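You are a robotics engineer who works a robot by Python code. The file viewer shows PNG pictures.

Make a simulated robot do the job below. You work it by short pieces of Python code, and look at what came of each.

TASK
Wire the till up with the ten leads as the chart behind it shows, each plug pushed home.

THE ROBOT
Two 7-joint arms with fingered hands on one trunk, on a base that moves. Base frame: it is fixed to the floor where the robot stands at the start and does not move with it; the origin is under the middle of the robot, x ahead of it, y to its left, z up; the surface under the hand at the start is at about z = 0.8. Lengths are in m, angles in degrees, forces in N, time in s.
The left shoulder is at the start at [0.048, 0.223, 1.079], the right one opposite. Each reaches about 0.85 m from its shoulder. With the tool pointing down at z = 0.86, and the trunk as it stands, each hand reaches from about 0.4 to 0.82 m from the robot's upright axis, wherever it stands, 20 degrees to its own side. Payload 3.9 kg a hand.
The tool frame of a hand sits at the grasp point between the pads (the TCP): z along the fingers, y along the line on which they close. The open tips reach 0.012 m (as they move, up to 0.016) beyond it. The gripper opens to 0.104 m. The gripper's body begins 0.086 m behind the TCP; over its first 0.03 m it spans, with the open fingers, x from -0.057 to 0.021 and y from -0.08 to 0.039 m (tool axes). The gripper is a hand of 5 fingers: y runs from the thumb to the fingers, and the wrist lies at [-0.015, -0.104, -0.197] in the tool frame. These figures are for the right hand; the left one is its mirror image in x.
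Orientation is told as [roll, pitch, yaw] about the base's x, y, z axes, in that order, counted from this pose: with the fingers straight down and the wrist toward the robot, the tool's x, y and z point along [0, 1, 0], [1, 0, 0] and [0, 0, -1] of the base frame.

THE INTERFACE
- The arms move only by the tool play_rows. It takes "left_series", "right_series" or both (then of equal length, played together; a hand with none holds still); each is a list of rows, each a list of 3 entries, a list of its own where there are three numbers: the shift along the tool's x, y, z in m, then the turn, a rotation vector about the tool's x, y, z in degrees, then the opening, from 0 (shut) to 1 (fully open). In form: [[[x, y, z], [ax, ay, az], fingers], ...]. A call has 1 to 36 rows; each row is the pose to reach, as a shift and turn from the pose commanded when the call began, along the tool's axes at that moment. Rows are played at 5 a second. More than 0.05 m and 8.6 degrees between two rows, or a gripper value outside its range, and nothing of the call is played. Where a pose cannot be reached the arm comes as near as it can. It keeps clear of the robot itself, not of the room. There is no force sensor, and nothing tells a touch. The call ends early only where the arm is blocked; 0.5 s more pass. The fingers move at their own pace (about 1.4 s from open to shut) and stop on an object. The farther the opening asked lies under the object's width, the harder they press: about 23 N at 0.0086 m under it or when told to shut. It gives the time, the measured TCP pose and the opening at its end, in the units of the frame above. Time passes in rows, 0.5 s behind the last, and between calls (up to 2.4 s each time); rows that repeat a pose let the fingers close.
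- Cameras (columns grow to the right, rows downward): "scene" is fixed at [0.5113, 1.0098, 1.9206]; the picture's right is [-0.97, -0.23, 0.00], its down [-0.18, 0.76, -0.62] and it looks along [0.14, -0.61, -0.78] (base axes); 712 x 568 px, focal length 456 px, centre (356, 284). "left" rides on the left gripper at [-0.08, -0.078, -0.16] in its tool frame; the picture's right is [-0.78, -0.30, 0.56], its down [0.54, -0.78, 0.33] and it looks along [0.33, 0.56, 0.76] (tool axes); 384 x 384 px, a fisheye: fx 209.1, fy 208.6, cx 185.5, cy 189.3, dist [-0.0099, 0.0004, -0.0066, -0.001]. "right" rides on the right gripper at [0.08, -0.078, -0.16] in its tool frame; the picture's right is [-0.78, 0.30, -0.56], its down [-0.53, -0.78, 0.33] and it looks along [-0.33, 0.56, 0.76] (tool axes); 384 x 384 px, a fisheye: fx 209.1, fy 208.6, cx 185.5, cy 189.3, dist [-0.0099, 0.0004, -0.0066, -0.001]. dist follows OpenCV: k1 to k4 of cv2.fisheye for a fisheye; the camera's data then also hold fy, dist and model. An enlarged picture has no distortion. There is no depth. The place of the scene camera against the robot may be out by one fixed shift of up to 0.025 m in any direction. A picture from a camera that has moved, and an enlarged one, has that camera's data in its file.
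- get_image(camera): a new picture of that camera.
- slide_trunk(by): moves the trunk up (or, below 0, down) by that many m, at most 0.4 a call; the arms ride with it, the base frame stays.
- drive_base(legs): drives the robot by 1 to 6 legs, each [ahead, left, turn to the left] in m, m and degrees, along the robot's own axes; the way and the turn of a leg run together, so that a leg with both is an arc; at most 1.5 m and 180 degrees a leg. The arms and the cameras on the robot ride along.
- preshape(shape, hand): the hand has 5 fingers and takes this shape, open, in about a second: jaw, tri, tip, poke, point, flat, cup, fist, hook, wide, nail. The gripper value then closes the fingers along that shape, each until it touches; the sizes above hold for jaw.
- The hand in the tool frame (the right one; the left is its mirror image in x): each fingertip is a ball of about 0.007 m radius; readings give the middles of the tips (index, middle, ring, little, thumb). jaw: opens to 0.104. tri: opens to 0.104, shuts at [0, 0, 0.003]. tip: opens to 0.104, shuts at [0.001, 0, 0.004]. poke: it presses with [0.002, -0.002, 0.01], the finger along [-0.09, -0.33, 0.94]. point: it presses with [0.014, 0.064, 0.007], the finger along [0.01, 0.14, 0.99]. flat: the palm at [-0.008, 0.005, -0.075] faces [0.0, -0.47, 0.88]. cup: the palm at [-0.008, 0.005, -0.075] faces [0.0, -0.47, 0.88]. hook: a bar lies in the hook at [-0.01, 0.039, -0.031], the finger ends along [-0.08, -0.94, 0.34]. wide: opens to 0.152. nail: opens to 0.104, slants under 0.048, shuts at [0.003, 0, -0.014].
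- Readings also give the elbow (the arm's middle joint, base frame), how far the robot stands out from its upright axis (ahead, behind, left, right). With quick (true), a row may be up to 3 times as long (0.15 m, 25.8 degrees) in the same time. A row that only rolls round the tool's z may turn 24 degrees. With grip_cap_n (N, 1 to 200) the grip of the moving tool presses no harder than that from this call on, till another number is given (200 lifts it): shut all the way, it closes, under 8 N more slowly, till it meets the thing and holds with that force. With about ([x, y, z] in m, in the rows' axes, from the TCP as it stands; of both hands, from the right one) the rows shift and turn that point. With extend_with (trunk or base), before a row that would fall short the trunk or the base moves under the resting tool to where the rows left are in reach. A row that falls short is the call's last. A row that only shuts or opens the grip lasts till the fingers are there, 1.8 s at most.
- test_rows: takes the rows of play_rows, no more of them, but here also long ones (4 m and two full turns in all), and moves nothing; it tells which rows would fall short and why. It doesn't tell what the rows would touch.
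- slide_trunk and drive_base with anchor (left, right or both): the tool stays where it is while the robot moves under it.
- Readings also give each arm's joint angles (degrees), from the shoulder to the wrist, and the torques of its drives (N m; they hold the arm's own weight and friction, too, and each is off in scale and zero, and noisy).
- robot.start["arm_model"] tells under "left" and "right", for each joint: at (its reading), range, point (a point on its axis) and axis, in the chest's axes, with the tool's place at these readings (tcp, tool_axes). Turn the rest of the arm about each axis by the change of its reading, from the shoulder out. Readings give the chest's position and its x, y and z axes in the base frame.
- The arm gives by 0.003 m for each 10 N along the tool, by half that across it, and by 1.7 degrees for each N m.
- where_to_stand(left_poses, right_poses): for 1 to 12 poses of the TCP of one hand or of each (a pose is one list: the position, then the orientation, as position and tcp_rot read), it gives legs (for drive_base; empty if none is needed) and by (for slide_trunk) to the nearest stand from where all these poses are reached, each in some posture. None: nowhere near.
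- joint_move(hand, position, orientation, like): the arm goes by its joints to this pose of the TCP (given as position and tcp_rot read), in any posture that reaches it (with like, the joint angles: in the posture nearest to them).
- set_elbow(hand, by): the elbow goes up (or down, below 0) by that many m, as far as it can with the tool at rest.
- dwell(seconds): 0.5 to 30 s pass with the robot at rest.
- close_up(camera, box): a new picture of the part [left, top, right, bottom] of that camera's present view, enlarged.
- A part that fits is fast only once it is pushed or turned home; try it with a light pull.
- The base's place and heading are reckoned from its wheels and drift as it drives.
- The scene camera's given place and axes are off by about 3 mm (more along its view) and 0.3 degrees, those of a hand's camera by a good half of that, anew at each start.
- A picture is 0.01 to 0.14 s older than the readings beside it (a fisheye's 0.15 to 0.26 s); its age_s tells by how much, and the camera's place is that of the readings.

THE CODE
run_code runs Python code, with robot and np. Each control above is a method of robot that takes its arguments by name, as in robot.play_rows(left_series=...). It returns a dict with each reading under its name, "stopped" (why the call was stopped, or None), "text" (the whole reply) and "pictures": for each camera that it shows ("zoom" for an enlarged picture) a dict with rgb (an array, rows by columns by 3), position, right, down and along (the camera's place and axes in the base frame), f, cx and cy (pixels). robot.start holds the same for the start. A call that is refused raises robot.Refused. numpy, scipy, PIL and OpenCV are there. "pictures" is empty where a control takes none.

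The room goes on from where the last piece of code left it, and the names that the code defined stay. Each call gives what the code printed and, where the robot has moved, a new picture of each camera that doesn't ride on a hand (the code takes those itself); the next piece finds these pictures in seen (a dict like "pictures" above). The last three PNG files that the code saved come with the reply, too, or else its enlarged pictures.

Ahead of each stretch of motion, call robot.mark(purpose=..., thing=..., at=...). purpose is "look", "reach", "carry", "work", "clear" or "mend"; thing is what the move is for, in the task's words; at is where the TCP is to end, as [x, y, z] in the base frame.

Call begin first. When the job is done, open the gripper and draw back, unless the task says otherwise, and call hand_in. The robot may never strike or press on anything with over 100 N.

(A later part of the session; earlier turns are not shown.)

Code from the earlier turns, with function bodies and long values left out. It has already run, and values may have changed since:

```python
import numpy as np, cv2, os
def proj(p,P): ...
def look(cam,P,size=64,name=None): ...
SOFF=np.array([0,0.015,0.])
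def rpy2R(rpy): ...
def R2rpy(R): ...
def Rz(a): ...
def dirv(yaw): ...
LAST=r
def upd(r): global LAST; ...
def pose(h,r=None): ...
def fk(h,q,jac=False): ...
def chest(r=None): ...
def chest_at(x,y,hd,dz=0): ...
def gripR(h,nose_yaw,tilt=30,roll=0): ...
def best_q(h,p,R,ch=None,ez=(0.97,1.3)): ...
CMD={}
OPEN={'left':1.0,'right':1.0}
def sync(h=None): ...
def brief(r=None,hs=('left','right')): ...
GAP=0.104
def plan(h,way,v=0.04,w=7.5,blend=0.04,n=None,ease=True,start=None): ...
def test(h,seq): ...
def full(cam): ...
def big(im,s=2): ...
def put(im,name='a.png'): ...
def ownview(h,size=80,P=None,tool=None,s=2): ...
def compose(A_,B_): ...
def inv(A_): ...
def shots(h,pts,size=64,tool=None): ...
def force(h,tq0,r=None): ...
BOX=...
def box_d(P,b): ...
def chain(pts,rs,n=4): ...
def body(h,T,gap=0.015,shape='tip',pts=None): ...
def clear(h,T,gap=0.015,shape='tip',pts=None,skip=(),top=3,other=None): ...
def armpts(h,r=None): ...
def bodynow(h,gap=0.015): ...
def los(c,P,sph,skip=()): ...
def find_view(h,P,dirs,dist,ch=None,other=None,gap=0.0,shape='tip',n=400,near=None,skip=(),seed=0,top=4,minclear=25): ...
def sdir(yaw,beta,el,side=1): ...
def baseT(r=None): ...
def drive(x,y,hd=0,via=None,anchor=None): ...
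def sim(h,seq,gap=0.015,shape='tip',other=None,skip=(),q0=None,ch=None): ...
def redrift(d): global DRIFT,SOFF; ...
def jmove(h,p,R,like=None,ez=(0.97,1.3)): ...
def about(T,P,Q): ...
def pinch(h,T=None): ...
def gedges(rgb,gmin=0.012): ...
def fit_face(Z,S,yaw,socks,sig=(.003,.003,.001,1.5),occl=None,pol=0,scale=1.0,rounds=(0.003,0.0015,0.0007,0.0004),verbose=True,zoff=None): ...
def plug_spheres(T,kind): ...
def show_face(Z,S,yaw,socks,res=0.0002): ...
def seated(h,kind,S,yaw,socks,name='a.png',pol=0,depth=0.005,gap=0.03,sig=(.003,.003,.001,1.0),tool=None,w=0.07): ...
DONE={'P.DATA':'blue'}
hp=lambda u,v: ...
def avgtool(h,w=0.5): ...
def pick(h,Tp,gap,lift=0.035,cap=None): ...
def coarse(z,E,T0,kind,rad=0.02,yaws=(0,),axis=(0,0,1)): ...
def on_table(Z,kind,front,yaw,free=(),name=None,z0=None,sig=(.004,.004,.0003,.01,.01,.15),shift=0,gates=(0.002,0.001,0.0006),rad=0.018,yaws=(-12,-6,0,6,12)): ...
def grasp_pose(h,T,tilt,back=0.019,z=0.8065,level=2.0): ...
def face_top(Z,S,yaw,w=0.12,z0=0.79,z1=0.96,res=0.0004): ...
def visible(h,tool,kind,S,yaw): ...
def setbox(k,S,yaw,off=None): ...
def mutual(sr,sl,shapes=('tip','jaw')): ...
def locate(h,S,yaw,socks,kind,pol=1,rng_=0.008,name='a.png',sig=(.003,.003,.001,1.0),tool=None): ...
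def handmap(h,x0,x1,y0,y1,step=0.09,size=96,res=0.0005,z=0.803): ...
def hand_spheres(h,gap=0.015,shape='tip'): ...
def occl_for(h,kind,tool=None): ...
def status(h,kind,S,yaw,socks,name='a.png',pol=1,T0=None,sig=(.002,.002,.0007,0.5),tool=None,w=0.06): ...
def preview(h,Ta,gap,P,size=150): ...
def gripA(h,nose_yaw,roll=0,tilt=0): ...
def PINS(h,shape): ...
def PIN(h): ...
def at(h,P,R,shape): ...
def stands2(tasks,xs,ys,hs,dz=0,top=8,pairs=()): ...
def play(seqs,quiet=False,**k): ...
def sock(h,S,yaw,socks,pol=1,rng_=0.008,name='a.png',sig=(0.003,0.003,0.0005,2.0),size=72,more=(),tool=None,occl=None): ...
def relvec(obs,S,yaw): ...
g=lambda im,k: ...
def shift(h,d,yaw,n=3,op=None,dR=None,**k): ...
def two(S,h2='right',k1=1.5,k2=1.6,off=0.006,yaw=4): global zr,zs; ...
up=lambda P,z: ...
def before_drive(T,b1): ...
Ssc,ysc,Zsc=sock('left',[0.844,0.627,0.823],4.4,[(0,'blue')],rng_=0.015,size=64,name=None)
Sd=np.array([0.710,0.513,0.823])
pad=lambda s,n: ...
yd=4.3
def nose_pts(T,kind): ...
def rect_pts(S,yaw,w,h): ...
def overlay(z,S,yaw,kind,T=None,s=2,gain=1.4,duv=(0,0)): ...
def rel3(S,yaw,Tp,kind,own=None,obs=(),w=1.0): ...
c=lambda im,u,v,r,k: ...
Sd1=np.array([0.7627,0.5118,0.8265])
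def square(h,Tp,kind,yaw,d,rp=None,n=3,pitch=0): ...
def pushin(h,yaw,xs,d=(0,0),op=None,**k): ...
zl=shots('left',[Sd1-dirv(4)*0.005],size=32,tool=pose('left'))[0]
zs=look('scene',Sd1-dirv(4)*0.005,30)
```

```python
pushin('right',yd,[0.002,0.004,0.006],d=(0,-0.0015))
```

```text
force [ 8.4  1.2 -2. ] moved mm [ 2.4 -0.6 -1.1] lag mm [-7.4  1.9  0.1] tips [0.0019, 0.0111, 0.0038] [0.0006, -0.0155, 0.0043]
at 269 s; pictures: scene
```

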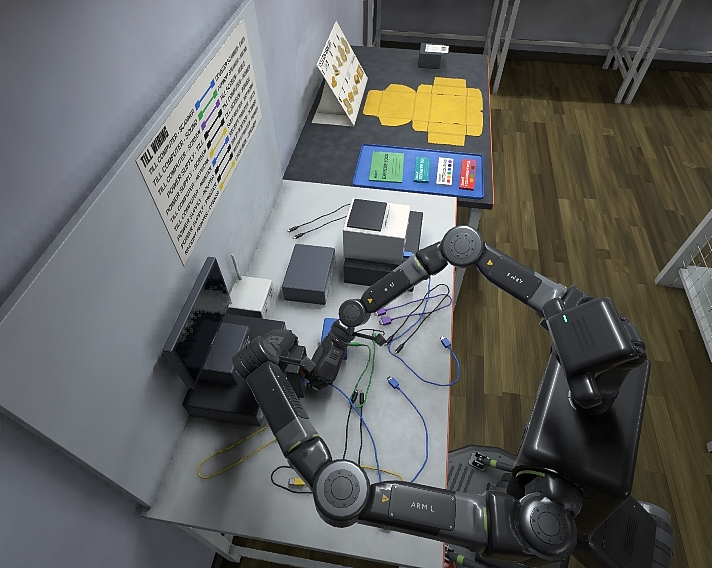

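```python
o=status('right','blue',Sd1,yd,[(0,'blue')],name='b.png',pol=1,tool=pose('right'))
zl=shots('left',[Sd1-dirv(4)*0.005],size=32,tool=pose('left'))[0]
zs=look('scene',Sd1-dirv(4)*0.005,30)
put(np.hstack([c(g(big(zl['rgb'],2),1.8),400,440,150,2),c(g(zs['rgb'],2.0),360,260,100,3)]),'a.png')
```

```text
face [0.7627 0.5108 0.8263] yaw 4.3 moved mm [ 0.  -1.  -0.2] n 33 rms 0.04
plug rpy [0.4 3.2 6. ] pinch [-10.9  -0.2   1.8] (343, 0.15) tip in socket frame mm (in,left,up) [ 5.3  1.2 -0.6]
at 269 s; pictures: b.png, a.png
```

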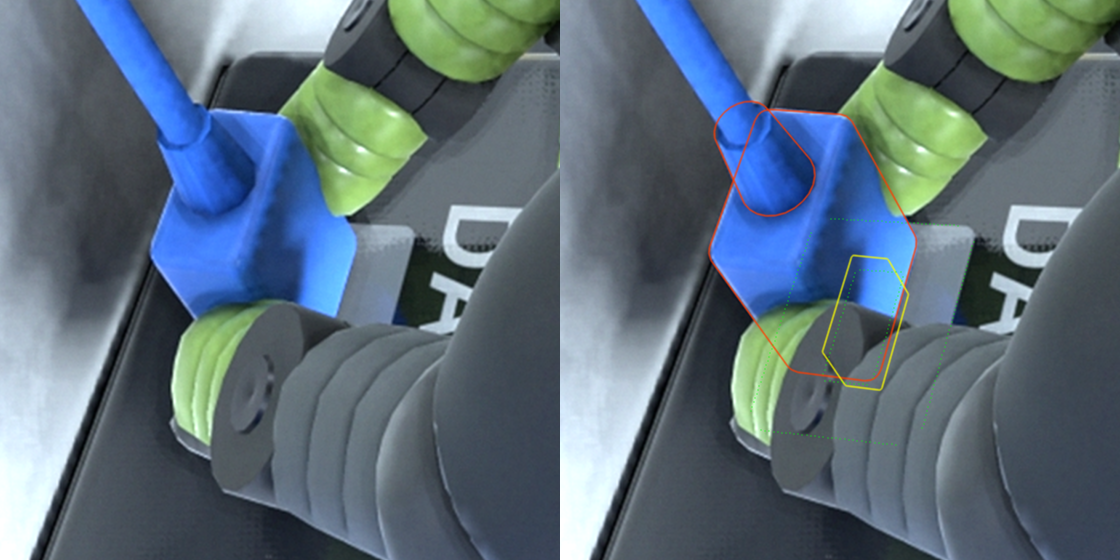

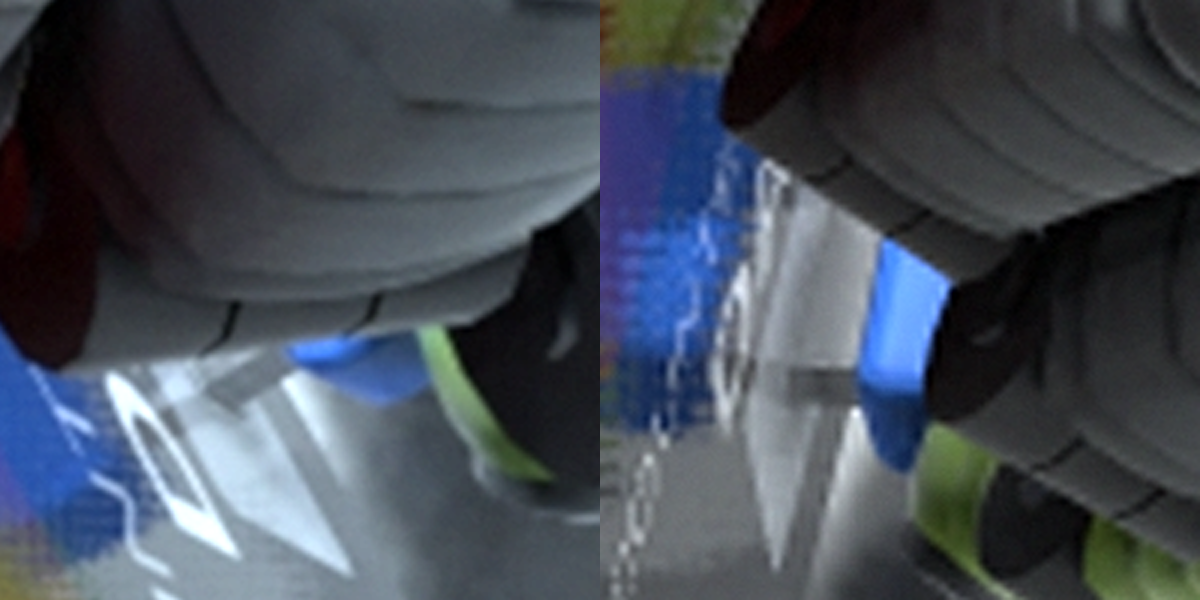

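```python
def neck(h,yaw,back,dz,wide,shut,cap=200,lift=0.0):
    """from the present (loaded) pinch: unload, open, slide back along the plug, close round the neck"""
    pa=pose(h)[0]; p,R=CMD[h]; Q=Rz(yaw)
    l=Q.T@(p-pa); p0=pa+Q@np.array([0.0005,l[1]*0.5,l[2]*0.5])
    o=wide/GAP; pb=p0+Q@np.array([-back,0,dz])
    play({h:[(p0,R,0.0),(p0,R,o),((p0+pb)/2,R,o),(pb,R,o),(pb,R,shut/GAP)]},grip_cap_n=cap,quiet=True)
    print('neck: lag',np.round(Q.T@(pose(h)[0]-CMD[h][0])*1000,1),LAST[h+'_fingertips'][0],LAST[h+'_fingertips'][4])
neck('right',yd,0.0255,-0.001,0.026,0.005)
```

```text
neck: lag [ 1.3 -0.2  1.1] [0.0019, 0.0069, 0.0045] [0.0002, -0.0087, 0.0019]
at 273 s; pictures: scene
```

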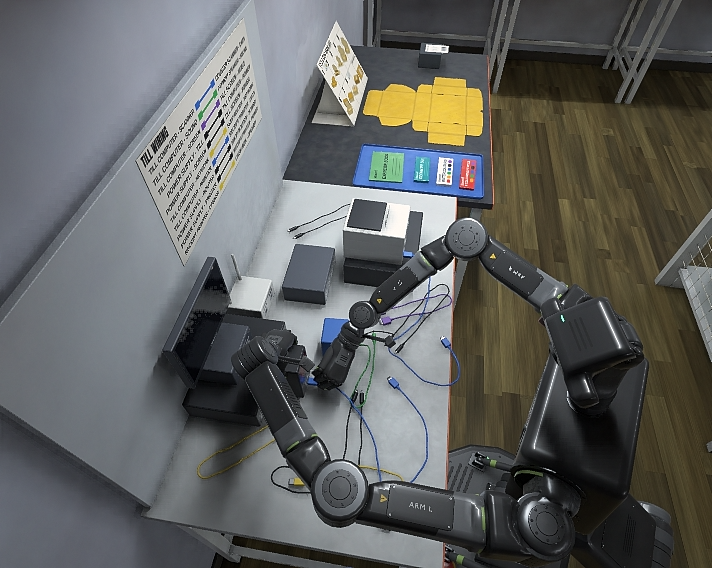

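```python
zo=ownview('right',size=70); put(g(big(zo['rgb'],2),1.2),'b.png')
zl=shots('left',[Sd1-dirv(4)*0.015],size=32,tool=pose('left'))[0]
zs=look('scene',Sd1-dirv(4)*0.015,30)
put(np.hstack([g(big(zl['rgb'],2),1.8)[100:668],g(zs['rgb'],2.0)]),'a.png')
```

```text
at 273 s; pictures: b.png, a.png
```

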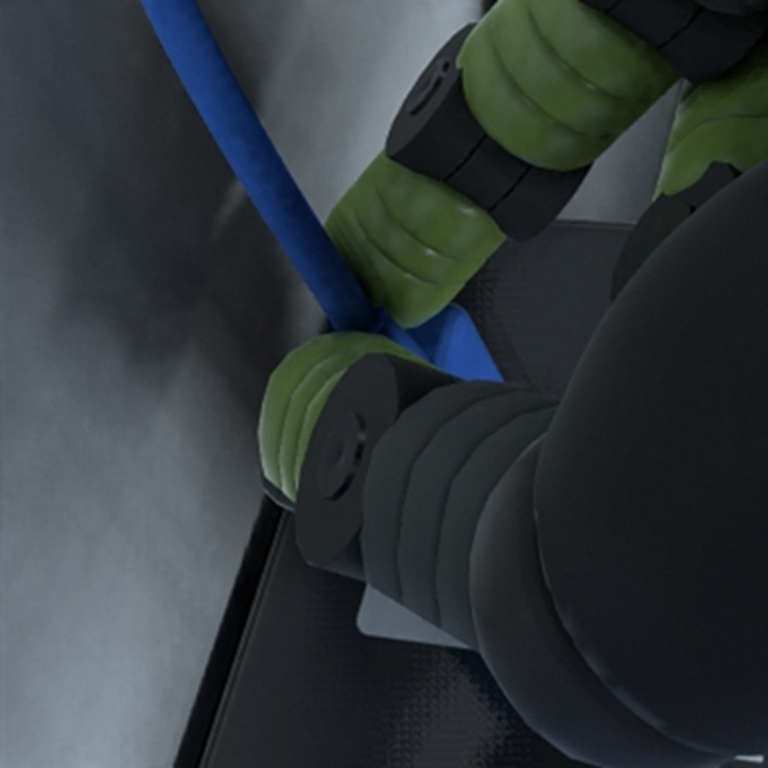

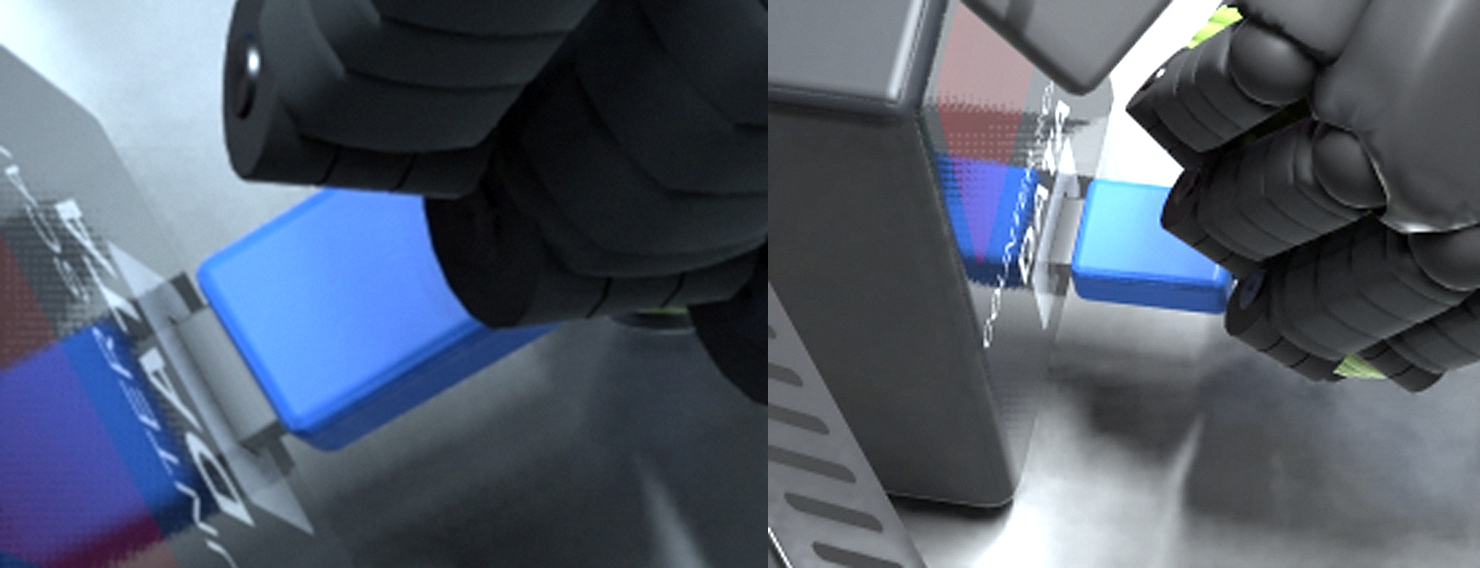

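```python
pushin('right',yd,[0.004,0.008,0.012,0.016,0.020],d=(0,-0.0005))
```

```text
force [22.7  1.6 -1.6] moved mm [ 8.6  2.1 -1.6] lag mm [-10.1   1.9   0. ] tips [0.0022, 0.0071, 0.0042] [0.0039, -0.0112, 0.0028]
at 275 s; pictures: scene
```

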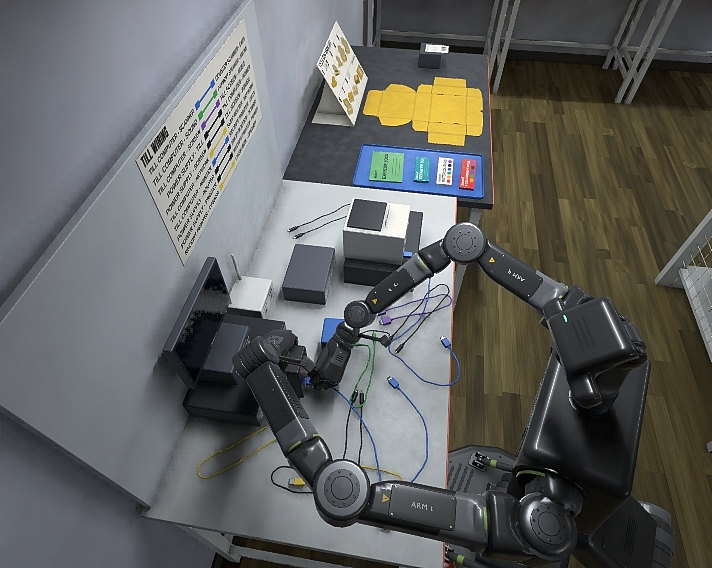

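```python
zl=shots('left',[Sd1-dirv(4)*0.015],size=32,tool=pose('left'))[0]
zs=look('scene',Sd1-dirv(4)*0.015,30)
put(np.hstack([g(big(zl['rgb'],2),1.8)[100:668],g(zs['rgb'],2.0)]),'a.png')
```

```text
at 275 s; pictures: a.png
```

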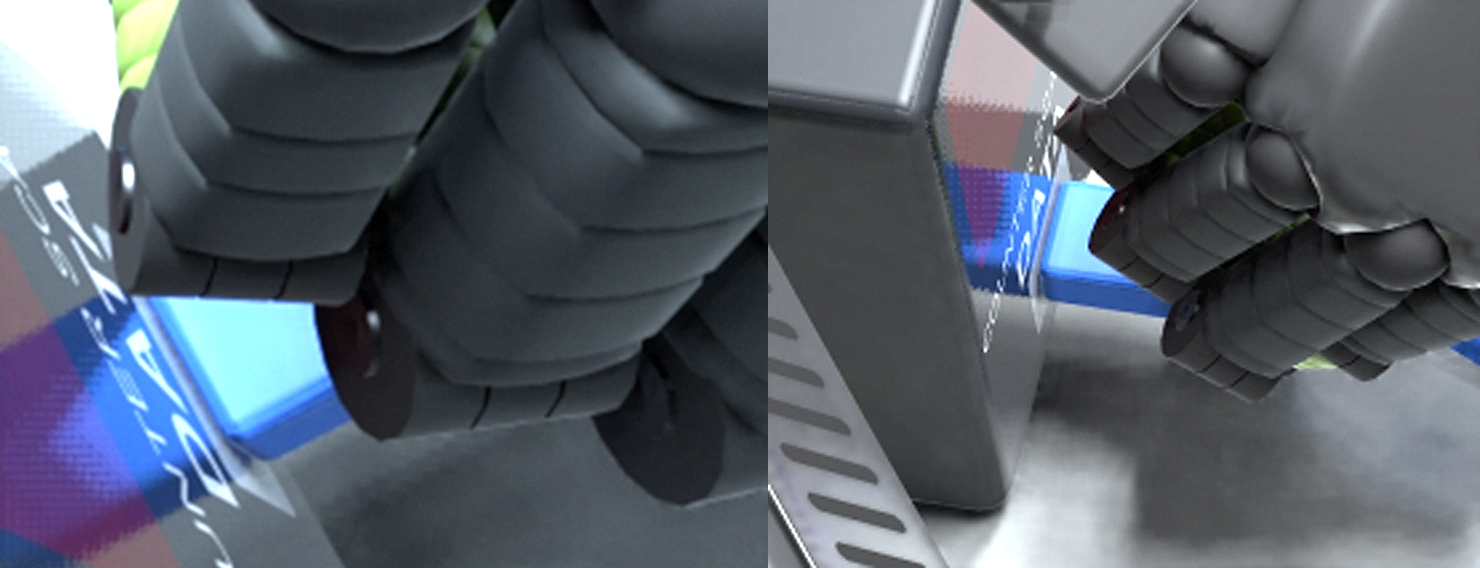

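```python
DONE['SCN.DATA']='blue'
CSK={k:Ssc+dirv(-86)*0.0443*i for i,k in enumerate(['SCANNER','SOUND','SCREEN','NETWORK','PRINTER','POWER'])}
for k in CSK: CSK[k][2]=0.8255
print(CSK); print(BOX['speaker'])
for sh in (0.045,0.06,0.075):
    BOX['scanner']=(tuple((Sd-dirv(3.6)*sh+dirv(93.6)*0.0385)[:2]),3.6,0.09,0.077,0.8,0.943)
    print('shift',sh)
    for k,S in CSK.items():
        row=[]
        for nm,h,Rr,shp in (('LA','left',gripA('left',4),'tip'),('RA','right',gripA('right',4),'tip'),('LB','left',gripR('left',4,25),'tip'),('RB','right',gripR('right',4,25),'tip')):
            m=min((clear(h,at(h,S-dirv(4)*d_,Rr,shp),0.016,shp,top=1,skip=('table',))[0] for d_ in (0.022,0.04)))
            row.append('%s %.0f %s/%s'%(nm,*m))
        print('  ',k,row)
```

```text
{'SCANNER': array([0.8508, 0.6222, 0.8255]), 'SOUND': array([0.8539, 0.578 , 0.8255]), 'SCREEN': array([0.857 , 0.5338, 0.8255]), 'NETWORK': array([0.8601, 0.4896, 0.8255]), 'PRINTER': array([0.8632, 0.4454, 0.8255]), 'POWER': array([0.8663, 0.4012, 0.8255])}
((np.float64(0.678), np.float64(0.4165)), 9.5, 0.068, 0.079, 0.8, 0.892)
shift 0.045
   SCANNER ['LA 7 comp/index', 'RA 6 comp/index', 'LB 6 comp/ring', 'RB -19 scanner/cam']
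   SOUND ['LA 6 comp/index', 'RA 4 scanner/palm', 'LB 4 scanner/palm', 'RB -19 scanner/cam']
   SCREEN ['LA 4 scanner/palm', 'RA 5 scanner/palm', 'LB -8 scanner/palm', 'RB -13 scanner/palm']
   NETWORK ['LA 5 scanner/palm', 'RA 6 comp/index', 'LB -14 scanner/palm', 'RB -2 scanner/palm']
   PRINTER ['LA 6 comp/index', 'RA 6 comp/index', 'LB -19 scanner/cam', 'RB 6 comp/ring']
   POWER ['LA 6 comp/index', 'RA 7 comp/index', 'LB -19 scanner/cam', 'RB 6 comp/ring']
shift 0.06
   SCANNER ['LA 7 comp/index', 'RA 6 comp/index', 'LB 6 comp/ring', 'RB -19 scanner/cam']
   SOUND ['LA 6 comp/index', 'RA 6 comp/index', 'LB 6 comp/ring', 'RB -19 scanner/cam']
   SCREEN ['LA 6 comp/index', 'RA 6 comp/index', 'LB 4 scanner/palm', 'RB 1 scanner/wrist']
   NETWORK ['LA 6 comp/index', 'RA 6 comp/index', 'LB -9 scanner/cam', 'RB 6 comp/ring']
   PRINTER ['LA 6 comp/index', 'RA 6 comp/index', 'LB -19 scanner/cam', 'RB 6 comp/ring']
   POWER ['LA 6 comp/index', 'RA 7 comp/index', 'LB -19 scanner/cam', 'RB 6 comp/ring']
shift 0.075
   SCANNER ['LA 7 comp/index', 'RA 6 comp/index', 'LB 6 comp/ring', 'RB -19 scanner/cam']
   SOUND ['LA 6 comp/index', 'RA 6 comp/index', 'LB 6 comp/ring', 'RB -19 scanner/cam']
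   SCREEN ['LA 6 comp/index', 'RA 6 comp/index', 'LB 6 comp/ring', 'RB 6 comp/ring']
   NETWORK ['LA 6 comp/index', 'RA 6 comp/index', 'LB -9 scanner/cam', 'RB 6 comp/ring']
   PRINTER ['LA 6 comp/index', 'RA 6 comp/index', 'LB -19 scanner/cam', 'RB 6 comp/ring']
   POWER ['LA 6 comp/index', 'RA 7 comp/index', 'LB -19 scanner/cam', 'RB 6 comp/ring']
at 275 s; pictures: none, as the robot has not moved
```

```python
BOX['scanner']=(tuple((Sd1+dirv(94.3)*0.0385)[:2]),4.3,0.09,0.077,0.8,0.943)
def release(h,yaw,way,wide=0.022,v=0.035,extra=None,w=7.5):
    pa=pose(h)[0]; p,R=CMD[h]; Q=Rz(yaw)
    st=[(pa+Q@np.array([-0.003,0,0]),R,OPEN[h]),(pa+Q@np.array([-0.004,0,0]),R,wide/GAP)]
    return st+plan(h,[(pa+Q@np.array([-0.010,0,0.03]),R,wide/GAP,0.015)]+way,start=st[-1],v=v,w=w)
Pw=np.array([0.62,0.36,0.95]); Rw=rpy2R([-15,0,50])
s=release('right',yd,[(np.array([0.66,0.47,0.93]),rpy2R([-28,-2,80]),0.25,0.04),(Pw,Rw,0.25)])
sim('right',s,gap=0.025,shape='tip'); t_=test('right',s); print(t_)
robot.mark(purpose='clear',thing='blue plug in the scanner',at=[float(x) for x in Pw])
if 'every' in t_: play({'right':s})
```

```text
right rows 12 clear (14.5, 'scanner', 'little', 0) margin 3 ikerr 0.0001 q [ 146.   29. -144.  108.  -55.   20.  159.]
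every row is in reach
right fingertips at the last pose, as now bent (base frame): [[0.623, 0.366, 0.945], [0.615, 0.36, 0.999], [0.623, 0.349, 1.011], [0.629, 0.343, 1.02], [0.611, 0.354, 0.946]]
right [0.6198 0.3589 0.9505] [-15.1, 0.1, 49.7] gap 0.0252 q [ 148   28 -147  109  -50   18  156] elb [0.29 0.19 1.3 ] err mm [-0.2 -1.1  0.5] deg 0.3
at 278 s; pictures: scene
```

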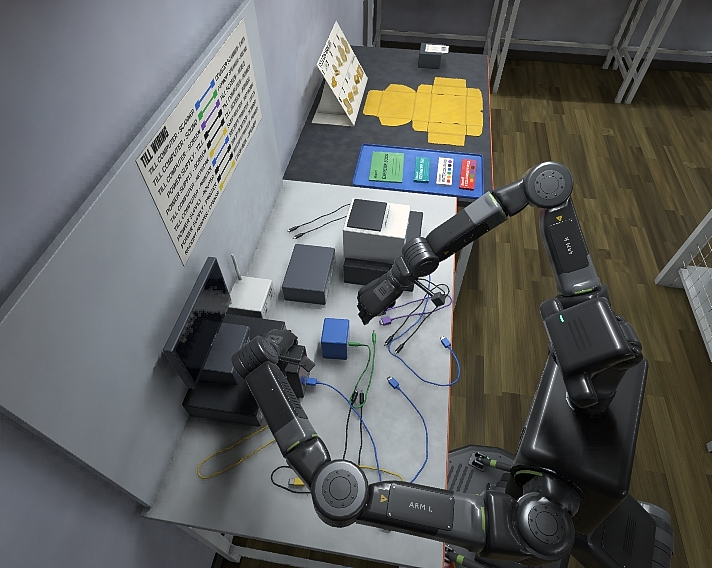

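```python
zs=look('scene',np.array([0.61,0.47,0.81]),120); put(g(zs['rgb'],1.2),'a.png')
zl=full('left'); put(big(zl['rgb'],2),'b.png')
zr=full('right'); put(big(zr['rgb'],2),'c.png')
```

```text
at 278 s; pictures: a.png, b.png, c.png
```

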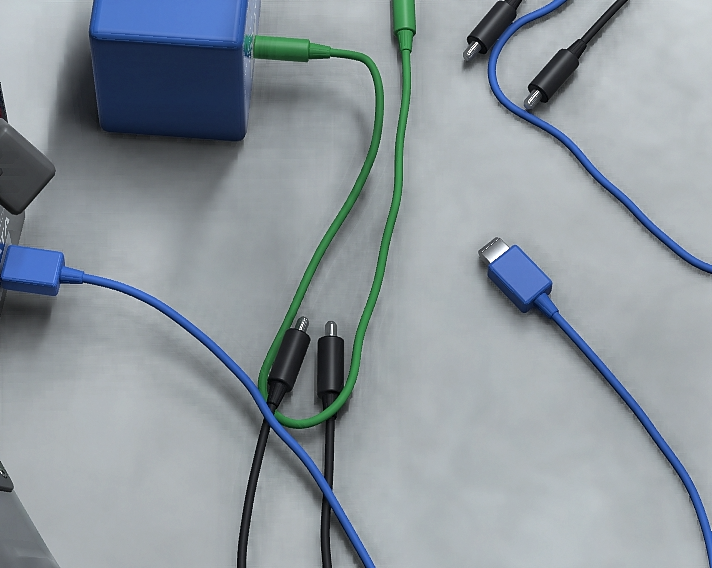

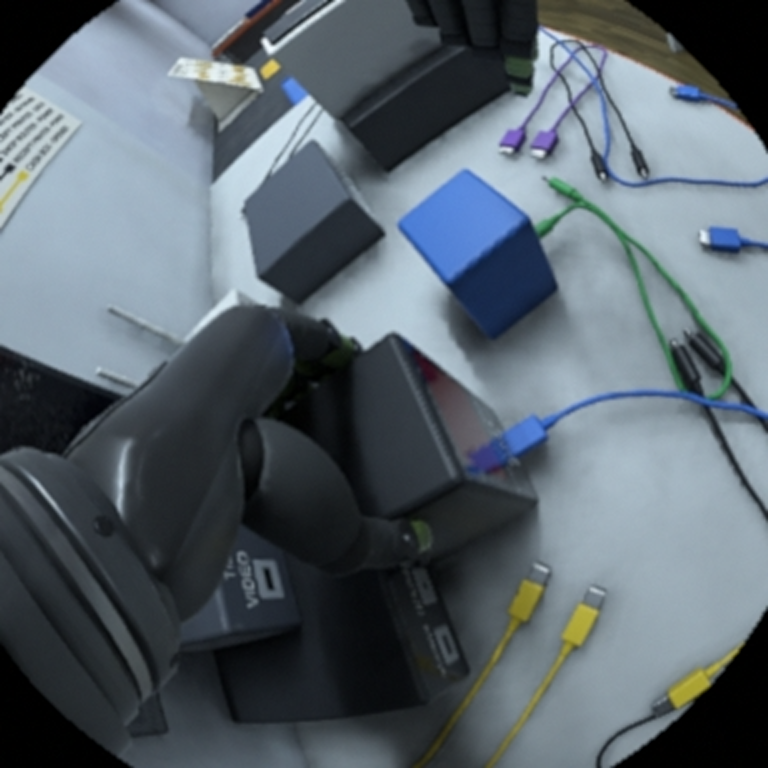

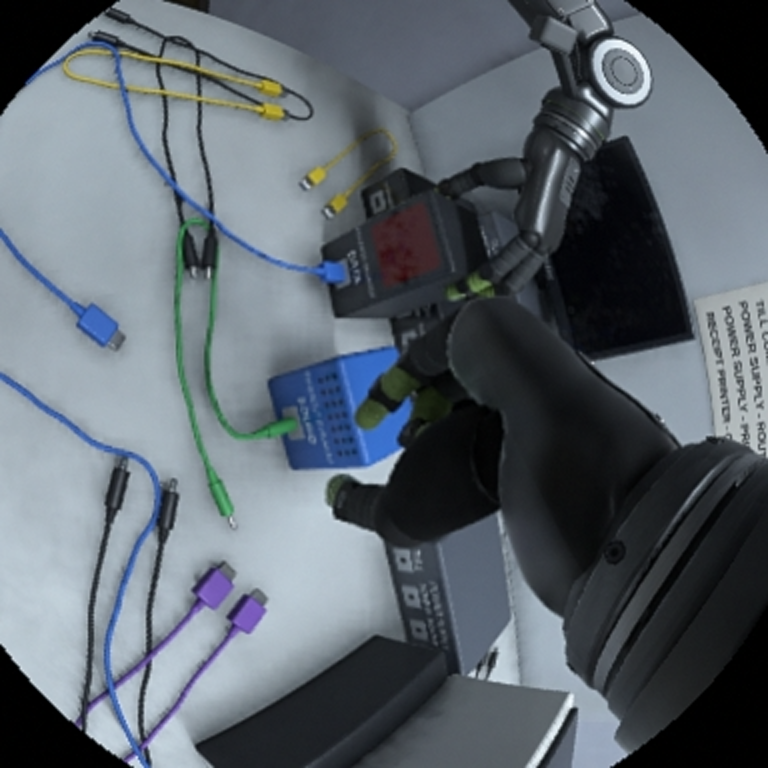

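```python
pl,Rl_=CMD['left']; print(pose('left')[0],pl)
Ppark=np.array([0.832,0.826,pl[2]])
u_=lambda x,y,dz:np.array([x,y,pl[2]+dz])
s=[(pl+np.array([-0.005,0,0.006]),Rl_,0.0)]
s+=plan('left',[(u_(0.788,0.525,0.035),Rl_,0.0,0.012),(u_(0.778,0.70,0.04),Rl_,0.0,0.05),(u_(0.832,0.826,0.03),Rl_,0.0,0.012),(u_(0.832,0.826,0.008),Rl_,0.0)],start=s[0],v=0.03)
s+=[(u_(0.832,0.826,0.002),Rl_,0.0),(u_(0.832,0.826,-0.001),Rl_,0.0)]
sim('left',s,gap=0.077,shape='jaw',skip=('scanner',)); t_=test('left',s); print(t_)
zs=look('scene',np.array([0.83,0.80,0.80]),120)
im=g(zs['rgb'],1.2).copy()
C_=np.array([0.841,0.821,0.8])
pts=np.array([C_+dirv(3.6)*a+dirv(93.6)*b for a,b in ((-.045,-.0385),(-.045,.0385),(.045,.0385),(.045,-.0385))])
cv2.polylines(im,[np.round(proj(zs,pts-SOFF)).astype(np.int32)],True,(255,0,0),1); put(im,'a.png')
```

```text
[0.8015 0.5184 0.9224] [0.8058 0.5192 0.92  ]
left rows 18 clear (58.0, 'comp', 'ring', 0) margin 27 ikerr 0.0002 q [ 99.  50. -84.  46. 122. -85. -75.]
every row is in reach
left fingertips at the last pose, as now bent (base frame): [[0.827, 0.774, 0.915], [0.845, 0.777, 0.915], [0.861, 0.778, 0.918], [0.876, 0.778, 0.934], [0.828, 0.866, 0.915]]
at 278 s; pictures: scene, a.png
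```

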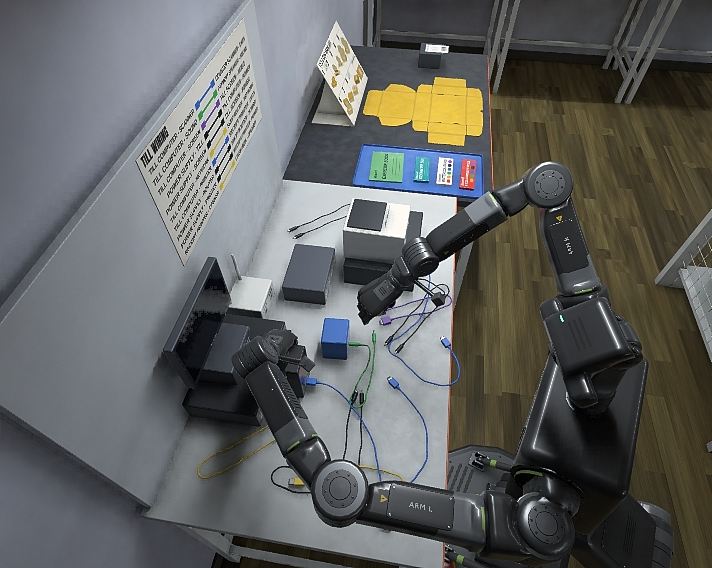

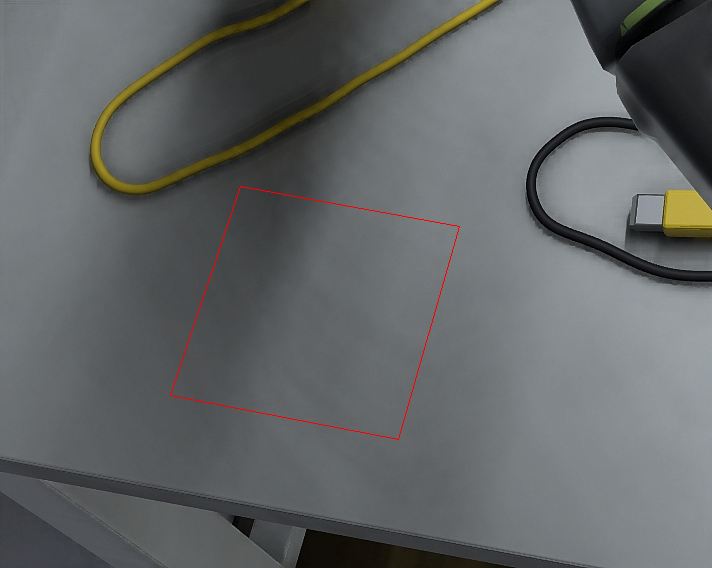

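```python
robot.mark(purpose='carry',thing='scanner, out of the way of the computer sockets',at=[float(x) for x in Ppark])
play({'left':s})
```

```text
left [0.8307 0.8259 0.9216] [0.5, 0.0, -86.2] gap 0.0685 q [ 98  51 -81  48 119 -86 -73] elb [0.54 0.98 1.09] err mm [-1.3 -0.1  2.6] deg 0.5
at 282 s; pictures: scene
```

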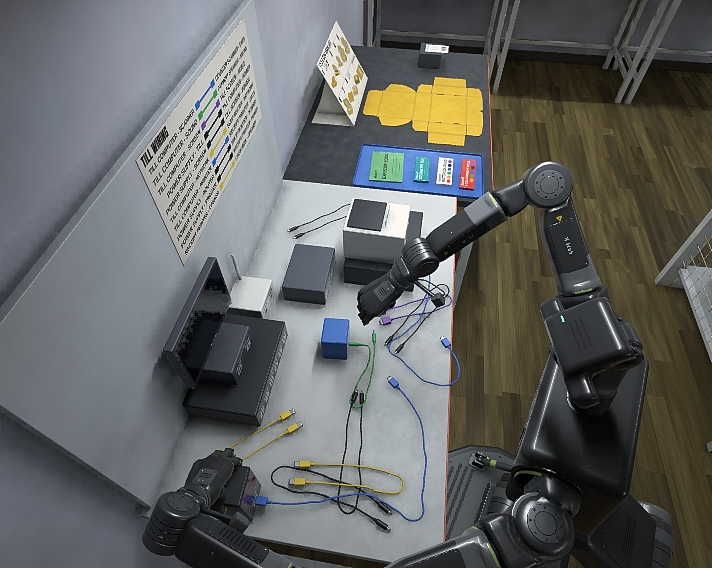

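```python
zs=look('scene',np.array([0.80,0.80,0.85]),150); put(g(zs['rgb'],1.2),'a.png')
zr=shots('right',[np.array([0.81,0.80,0.86])],size=64,tool=pose('right'))[0]
im=g(big(zr['rgb'],2),1.3).copy()
for a,b in ((-.045,-.0385),(-.045,.0385),(.045,-.0385)):
    P_=C_+dirv(3.6)*a+dirv(93.6)*b
    cv2.polylines(im,[np.round(proj(zr,np.array([P_,P_+np.array([0,0,0.143])]))*2).astype(np.int32)],False,(255,0,0),1)
put(im,'b.png')
```

```text
at 282 s; pictures: a.png, b.png
```

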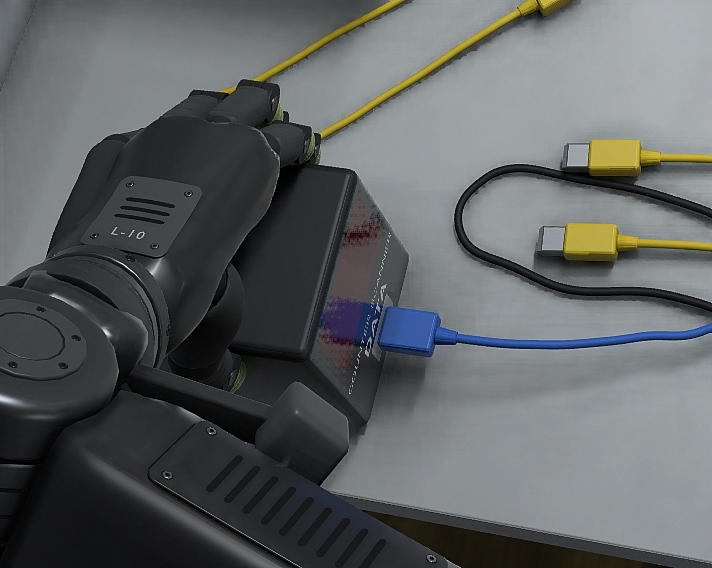

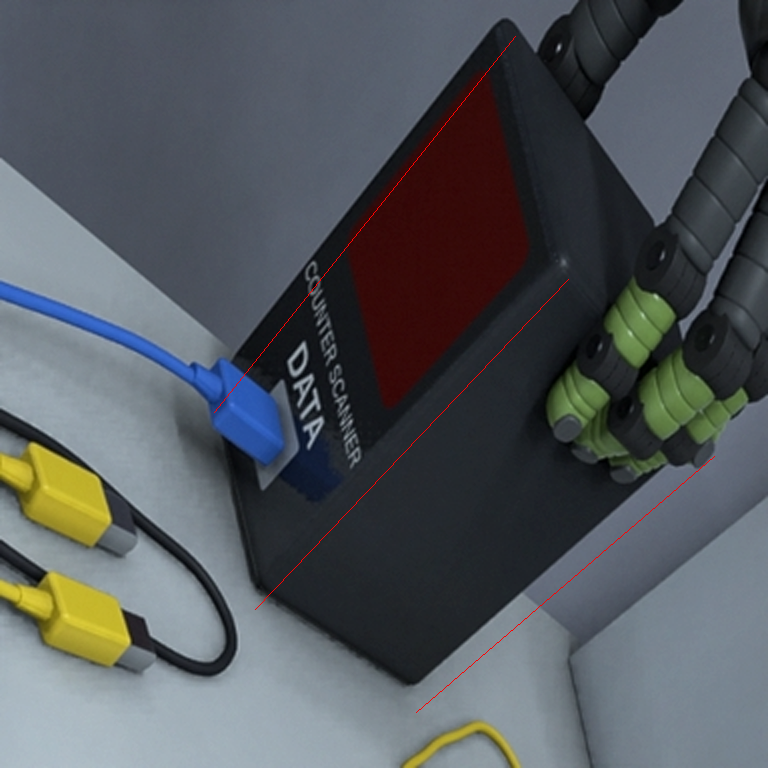

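```python
BOX['scanner']=((0.793,0.858),3.8,0.09,0.077,0.8,0.943)
LA=lambda P,nose,roll=0,tilt=0,shape='nail':at('left',np.array(P,float),gripA('left',nose,roll,tilt),shape)
RA=lambda P,nose,roll=0,tilt=0,shape='nail':at('right',np.array(P,float),gripA('right',nose,roll,tilt),shape)
Tobs=(np.array([0.90,0.15,0.97]),rpy2R([0,0,80]))
tasks=[('left',LA([0.618,0.325,0.808],-77),'nail'),('left',LA(CSK['SOUND']-dirv(4)*0.017,4),'nail'),('left',LA([0.637,0.523,0.808],-92,0,10),'nail'),('left',LA(CSK['POWER']-dirv(4)*0.017,4,0,10),'nail'),('right',Tobs,'tip')]
o=stands2(tasks,[0.24,0.28,0.31],[0.2,0.26,0.32,0.38],[0,10,20],top=12,pairs=((3,4),))
```

```text
15 [ 0.24  0.26 10.  ] [19. 22. 17. 15. 40.] [135.  69. 129.  67.  49.  77.]
13 [ 0.24  0.2  10.  ] [13. 25. 21. 22. 40.] [135.  69. 129.  73.  54.  77.]
13 [ 0.28  0.2  20.  ] [13. 26. 22. 15. 40.] [135.  69. 129.  66.  35.  77.]
10 [0.24 0.26 0.  ] [12. 23. 10. 20. 33.] [123.  69. 129.  75.  49.  77.]
7 [ 0.28  0.32 10.  ] [20. 23.  7. 11. 40.] [130.  69. 129.  68.  40.  77.]
6 [ 0.28  0.26 20.  ] [18. 24. 17.  6. 40.] [135.  69. 129.  61.  27.  77.]
6 [0.24 0.2  0.  ] [ 6. 23. 15. 21. 29.] [131.  69. 129.  77.  20.  77.]
6 [ 0.24  0.2  20.  ] [20. 19. 29.  6. 40.] [135.  69. 129.  65.  38.  77.]
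3 [0.28 0.26 0.  ] [ 6. 21.  3. 12. 40.] [104.  69. 129.  72.  46.  77.]
at 282 s; pictures: none, as the robot has not moved
```

```python
def sweep(b1,Ts,shapes,gaps):
    b0=np.array(LAST['robot x, y, heading']); B0=(np.array([b0[0],b0[1],0]),Rz(b0[2]))
    for h,T in Ts.items():
        w=[]
        for s_ in np.linspace(0,1,9):
            b=b0+(np.array(b1)-b0)*s_; B=(np.array([b[0],b[1],0]),Rz(b[2]))
            w.append(clear(h,compose(B,compose(inv(B0),T)),gaps[h],shapes[h],top=1)[0])
        print('sweep',h,min(w))
b1=(0.24,0.24,10)
TgL=LA([0.618,0.325,0.93],-77)
Tl=before_drive(TgL,b1); Tr=before_drive(Tobs,b1)
print(Tl[0],R2rpy(Tl[1]),Tr[0],R2rpy(Tr[1]))
sweep(b1,{'left':Tl,'right':Tr},{'left':'jaw','right':'tip'},{'left':0.1,'right':0.025})
pl,Rl_=CMD['left']
sl=[(pl+np.array([0,0,0.002]),Rl_,1.0)]
sl+=plan('left',[(pl+np.array([0,0,0.06]),Rl_,1.0,0.03),(np.array([0.66,0.68,0.99]),rpy2R([0,0,-50]),1.0,0.06),(Tl[0],Tl[1],1.0)],start=sl[0],v=0.045)
sr=plan('right',[(Tr[0],Tr[1],0.25)],n=10)
sim('left',sl,gap=0.1,shape='jaw'); sim('right',sr,gap=0.025); n=len(sl); mutual(pad(sr,n),sl)
print(test('left',sl),test('right',sr))
print(best_q('right',*Tobs,chest_at(*b1)))
```

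```text
[0.531  0.5193 0.9153] [  0.    0.  -13.2] [0.7051 0.2351 0.97  ] [ 0.   0.  53.8]
sweep left (18.4, 'speaker', 'index')
sweep right (34.2, 'printer', 'thumb')
left rows 15 clear (7.5, 'scanner', 'index', 0) margin 12 ikerr 0.0001 q [110.  22. -95. 130.  65. -96. 111.]
right rows 10 clear (61.1, 'speaker', 'index', 3) margin 3 ikerr 0.0 q [ 120.   32. -122.   56.  -31.   64.  119.]
mutual (182.7, 'other cam', 'arm')
every row is in reach
left fingertips at the last pose, as now bent (base frame): [[0.579, 0.501, 0.911], [0.58, 0.518, 0.911], [0.584, 0.534, 0.914], [0.588, 0.548, 0.93], [0.491, 0.527, 0.912]] every row is in reach
right fingertips at the last pose, as now bent (base frame): [[0.716, 0.252, 0.966], [0.71, 0.227, 1.017], [0.721, 0.215, 1.025], [0.729, 0.208, 1.031], [0.692, 0.219, 0.967]]
(40, array([107.1478,  35.1001, -92.1495,  55.8421, 122.8092, -73.0974, -51.2354]), array([[ 0.3155,  0.0945,  1.0808],
       [ 0.3281,  0.0261,  1.0805],
       [ 0.4161, -0.0153,  1.0941],
       [ 0.63  , -0.0938,  1.1268],
       [ 0.7222, -0.0612,  1.1408],
       [ 0.8966,  0.0445,  1.1673],
       [ 0.9023,  0.0771,  1.1233]]))
at 282 s; pictures: scene
```

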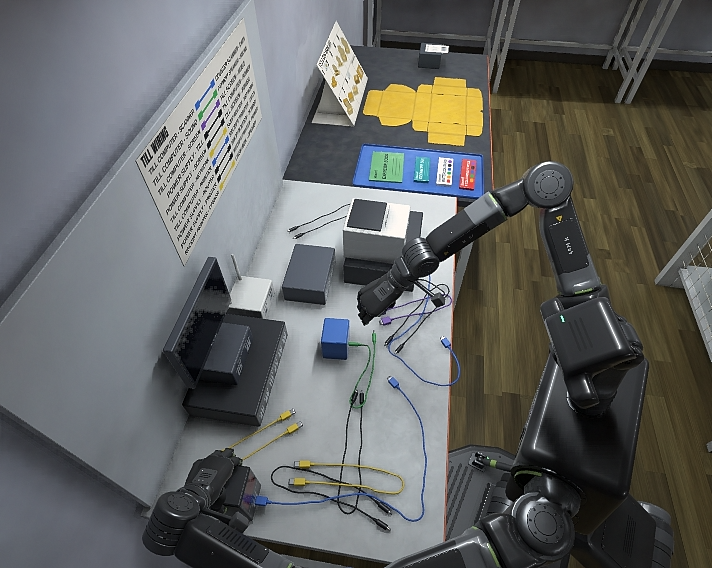

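```python
def jsim(h,q1,shape,gap,n=16):
    q0=np.array(LAST[h+'_joint angles']); ch=chest(); w=[]
    for s_ in np.linspace(0,1,n):
        q=q0+(np.array(q1)-q0)*s_; o=fk(h,q); p=ch[0]+ch[1]@o[0]; R=ch[1]@o[1]
        w.append((clear(h,(p,R),gap,shape,top=1)[0],np.round(p,2).tolist()))
    print('jsim',min(w),'lowest z',min(x[1][2] for x in w)); return w
b=best_q('right',Tr[0],Tr[1]); print(b[0],np.round(b[1]))
w=jsim('right',b[1],'tip',0.025); print([x[1] for x in w])
```

```text
40 [107.  35. -92.  56. 123. -73. -51.]
jsim ((52.6, 'printer', 'little'), [0.74, 0.2, 0.98]) lowest z 0.95
[[0.62, 0.36, 0.95], [0.66, 0.39, 0.98], [0.69, 0.4, 1.01], [0.73, 0.4, 1.04], [0.76, 0.38, 1.07], [0.79, 0.36, 1.09], [0.81, 0.32, 1.11], [0.82, 0.28, 1.11], [0.82, 0.25, 1.1], [0.82, 0.22, 1.07], [0.8, 0.2, 1.05], [0.79, 0.19, 1.02], [0.76, 0.19, 1.0], [0.74, 0.2, 0.98], [0.72, 0.22, 0.97], [0.7, 0.24, 0.97]]
at 282 s; pictures: none, as the robot has not moved
```

```python
robot.mark(purpose='clear',thing='scanner',at=[float(x) for x in Tl[0]])
play({'left':sl})
robot.mark(purpose='reach',thing='green lead free plug',at=[0.618,0.328,0.793])
jmove('right',Tr[0],Tr[1],like=b[1])
drive(*b1)
upd(robot.preshape(shape='nail',hand='left')); OPEN['left']=1.0
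sync(); brief()
```

```text
left [0.5296 0.5193 0.9149] [0.0, 0.0, -13.4] gap 0.0989 q [113  21 -96 130  66 -94 112] elb [0.58 0.82 1.16] err mm [-1.4  0.  -0.4] deg 0.2
right [0.7063 0.2351 0.9704] [0.1, -0.1, 54.0] gap 0.0252 q [105  35 -86  56 118 -76 -50] elb [0.36 0.14 1.12] err mm [1.2 0.  0.4] deg 0.2
base [0.2421, 0.235, 11.6] None
left [0.6147 0.3335 0.9152] [0.0, -0.1, 13.9] gap 0.0934 q [113  21 -96 130  66 -94 112] elb [0.52 0.62 1.15] err mm [0. 0. 0.] deg 0.0
right [0.9017 0.1615 0.9707] [0.0, 0.0, 81.4] gap 0.0252 q [105  35 -86  56 118 -76 -50] elb [ 0.64 -0.09  1.12] err mm [0. 0. 0.] deg 0.0
at 295 s; pictures: scene
```

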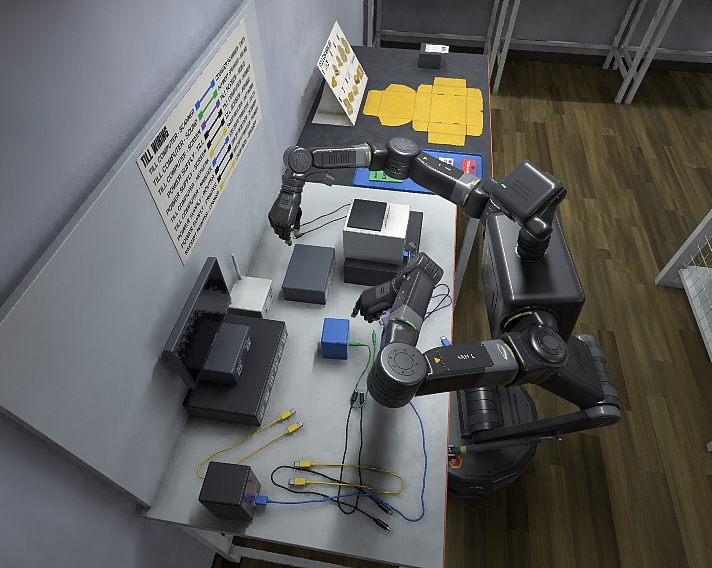

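```python
zl=full('left'); put(big(zl['rgb'],2),'a.png')
zr=full('right'); put(big(zr['rgb'],2),'b.png')
Zg=shots('left',[np.array([0.618,0.327,0.807])],size=64)
TG2=on_table(Zg,'green',(0.622,0.312),-77,name='c.png')
```

```text
green front [0.6165 0.3247 0.807 ] rpy [ -0.    0.1 -76.1] (222, 0.18, array([], dtype=float64)) {}
at 297 s; pictures: a.png, b.png, c.png
```

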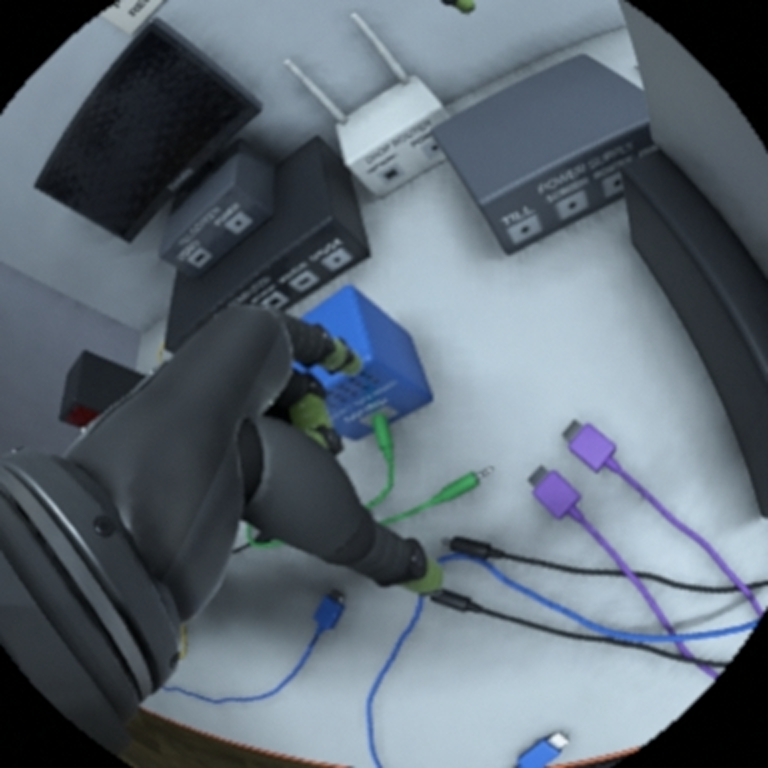

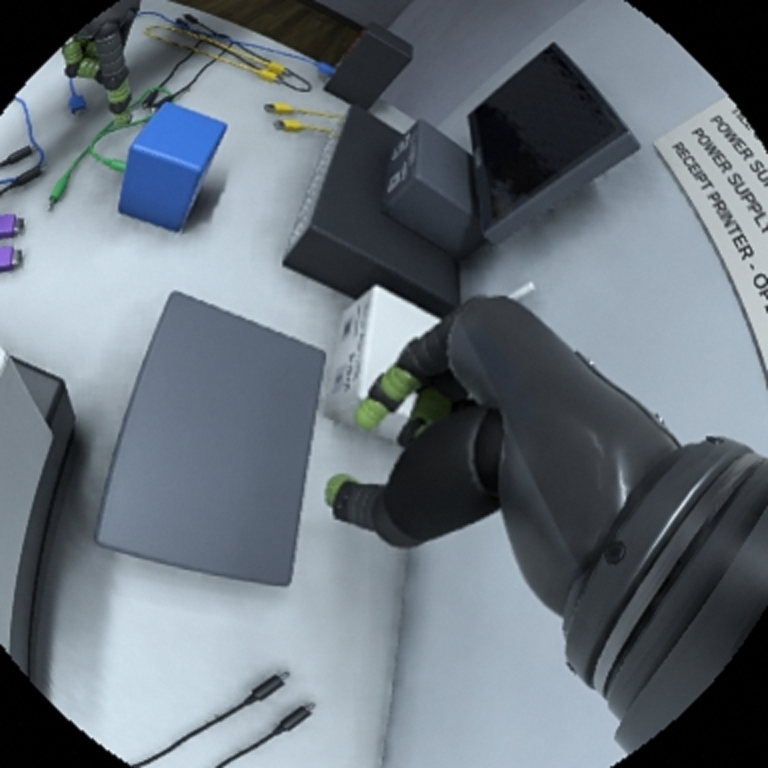

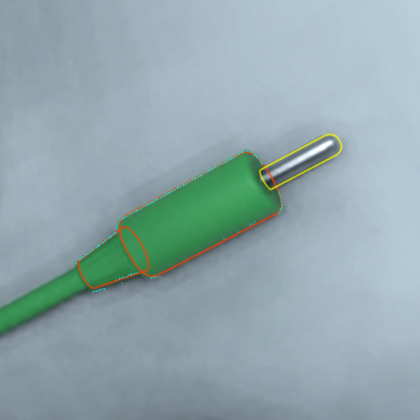

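```python
socks3=[(0,'black'),(-0.0443,'blue'),(-0.0886,'yellow')]
Spw,ypw,Zpw=sock('left',[0.860,0.415,0.8255],4.4,socks3,rng_=0.02,size=48)
Zr=shots('right',[Spw+dirv(94)*0.02],size=40)
im=overlay(Zr[0],Spw,ypw,'black'); put(im,'b.png')
Tg=LA(TG2[0]-dirv(-76.1)*0.016+np.array([0,0,0.0005]),-76.1)
print(Tg[0])
```

```text
face [0.8572 0.4112 0.8258] yaw 4.3 moved mm [-0.4 -0.2  0.3] n 1412 rms 0.08
[0.6129 0.3434 0.7928]
at 302 s; pictures: a.png, b.png
```

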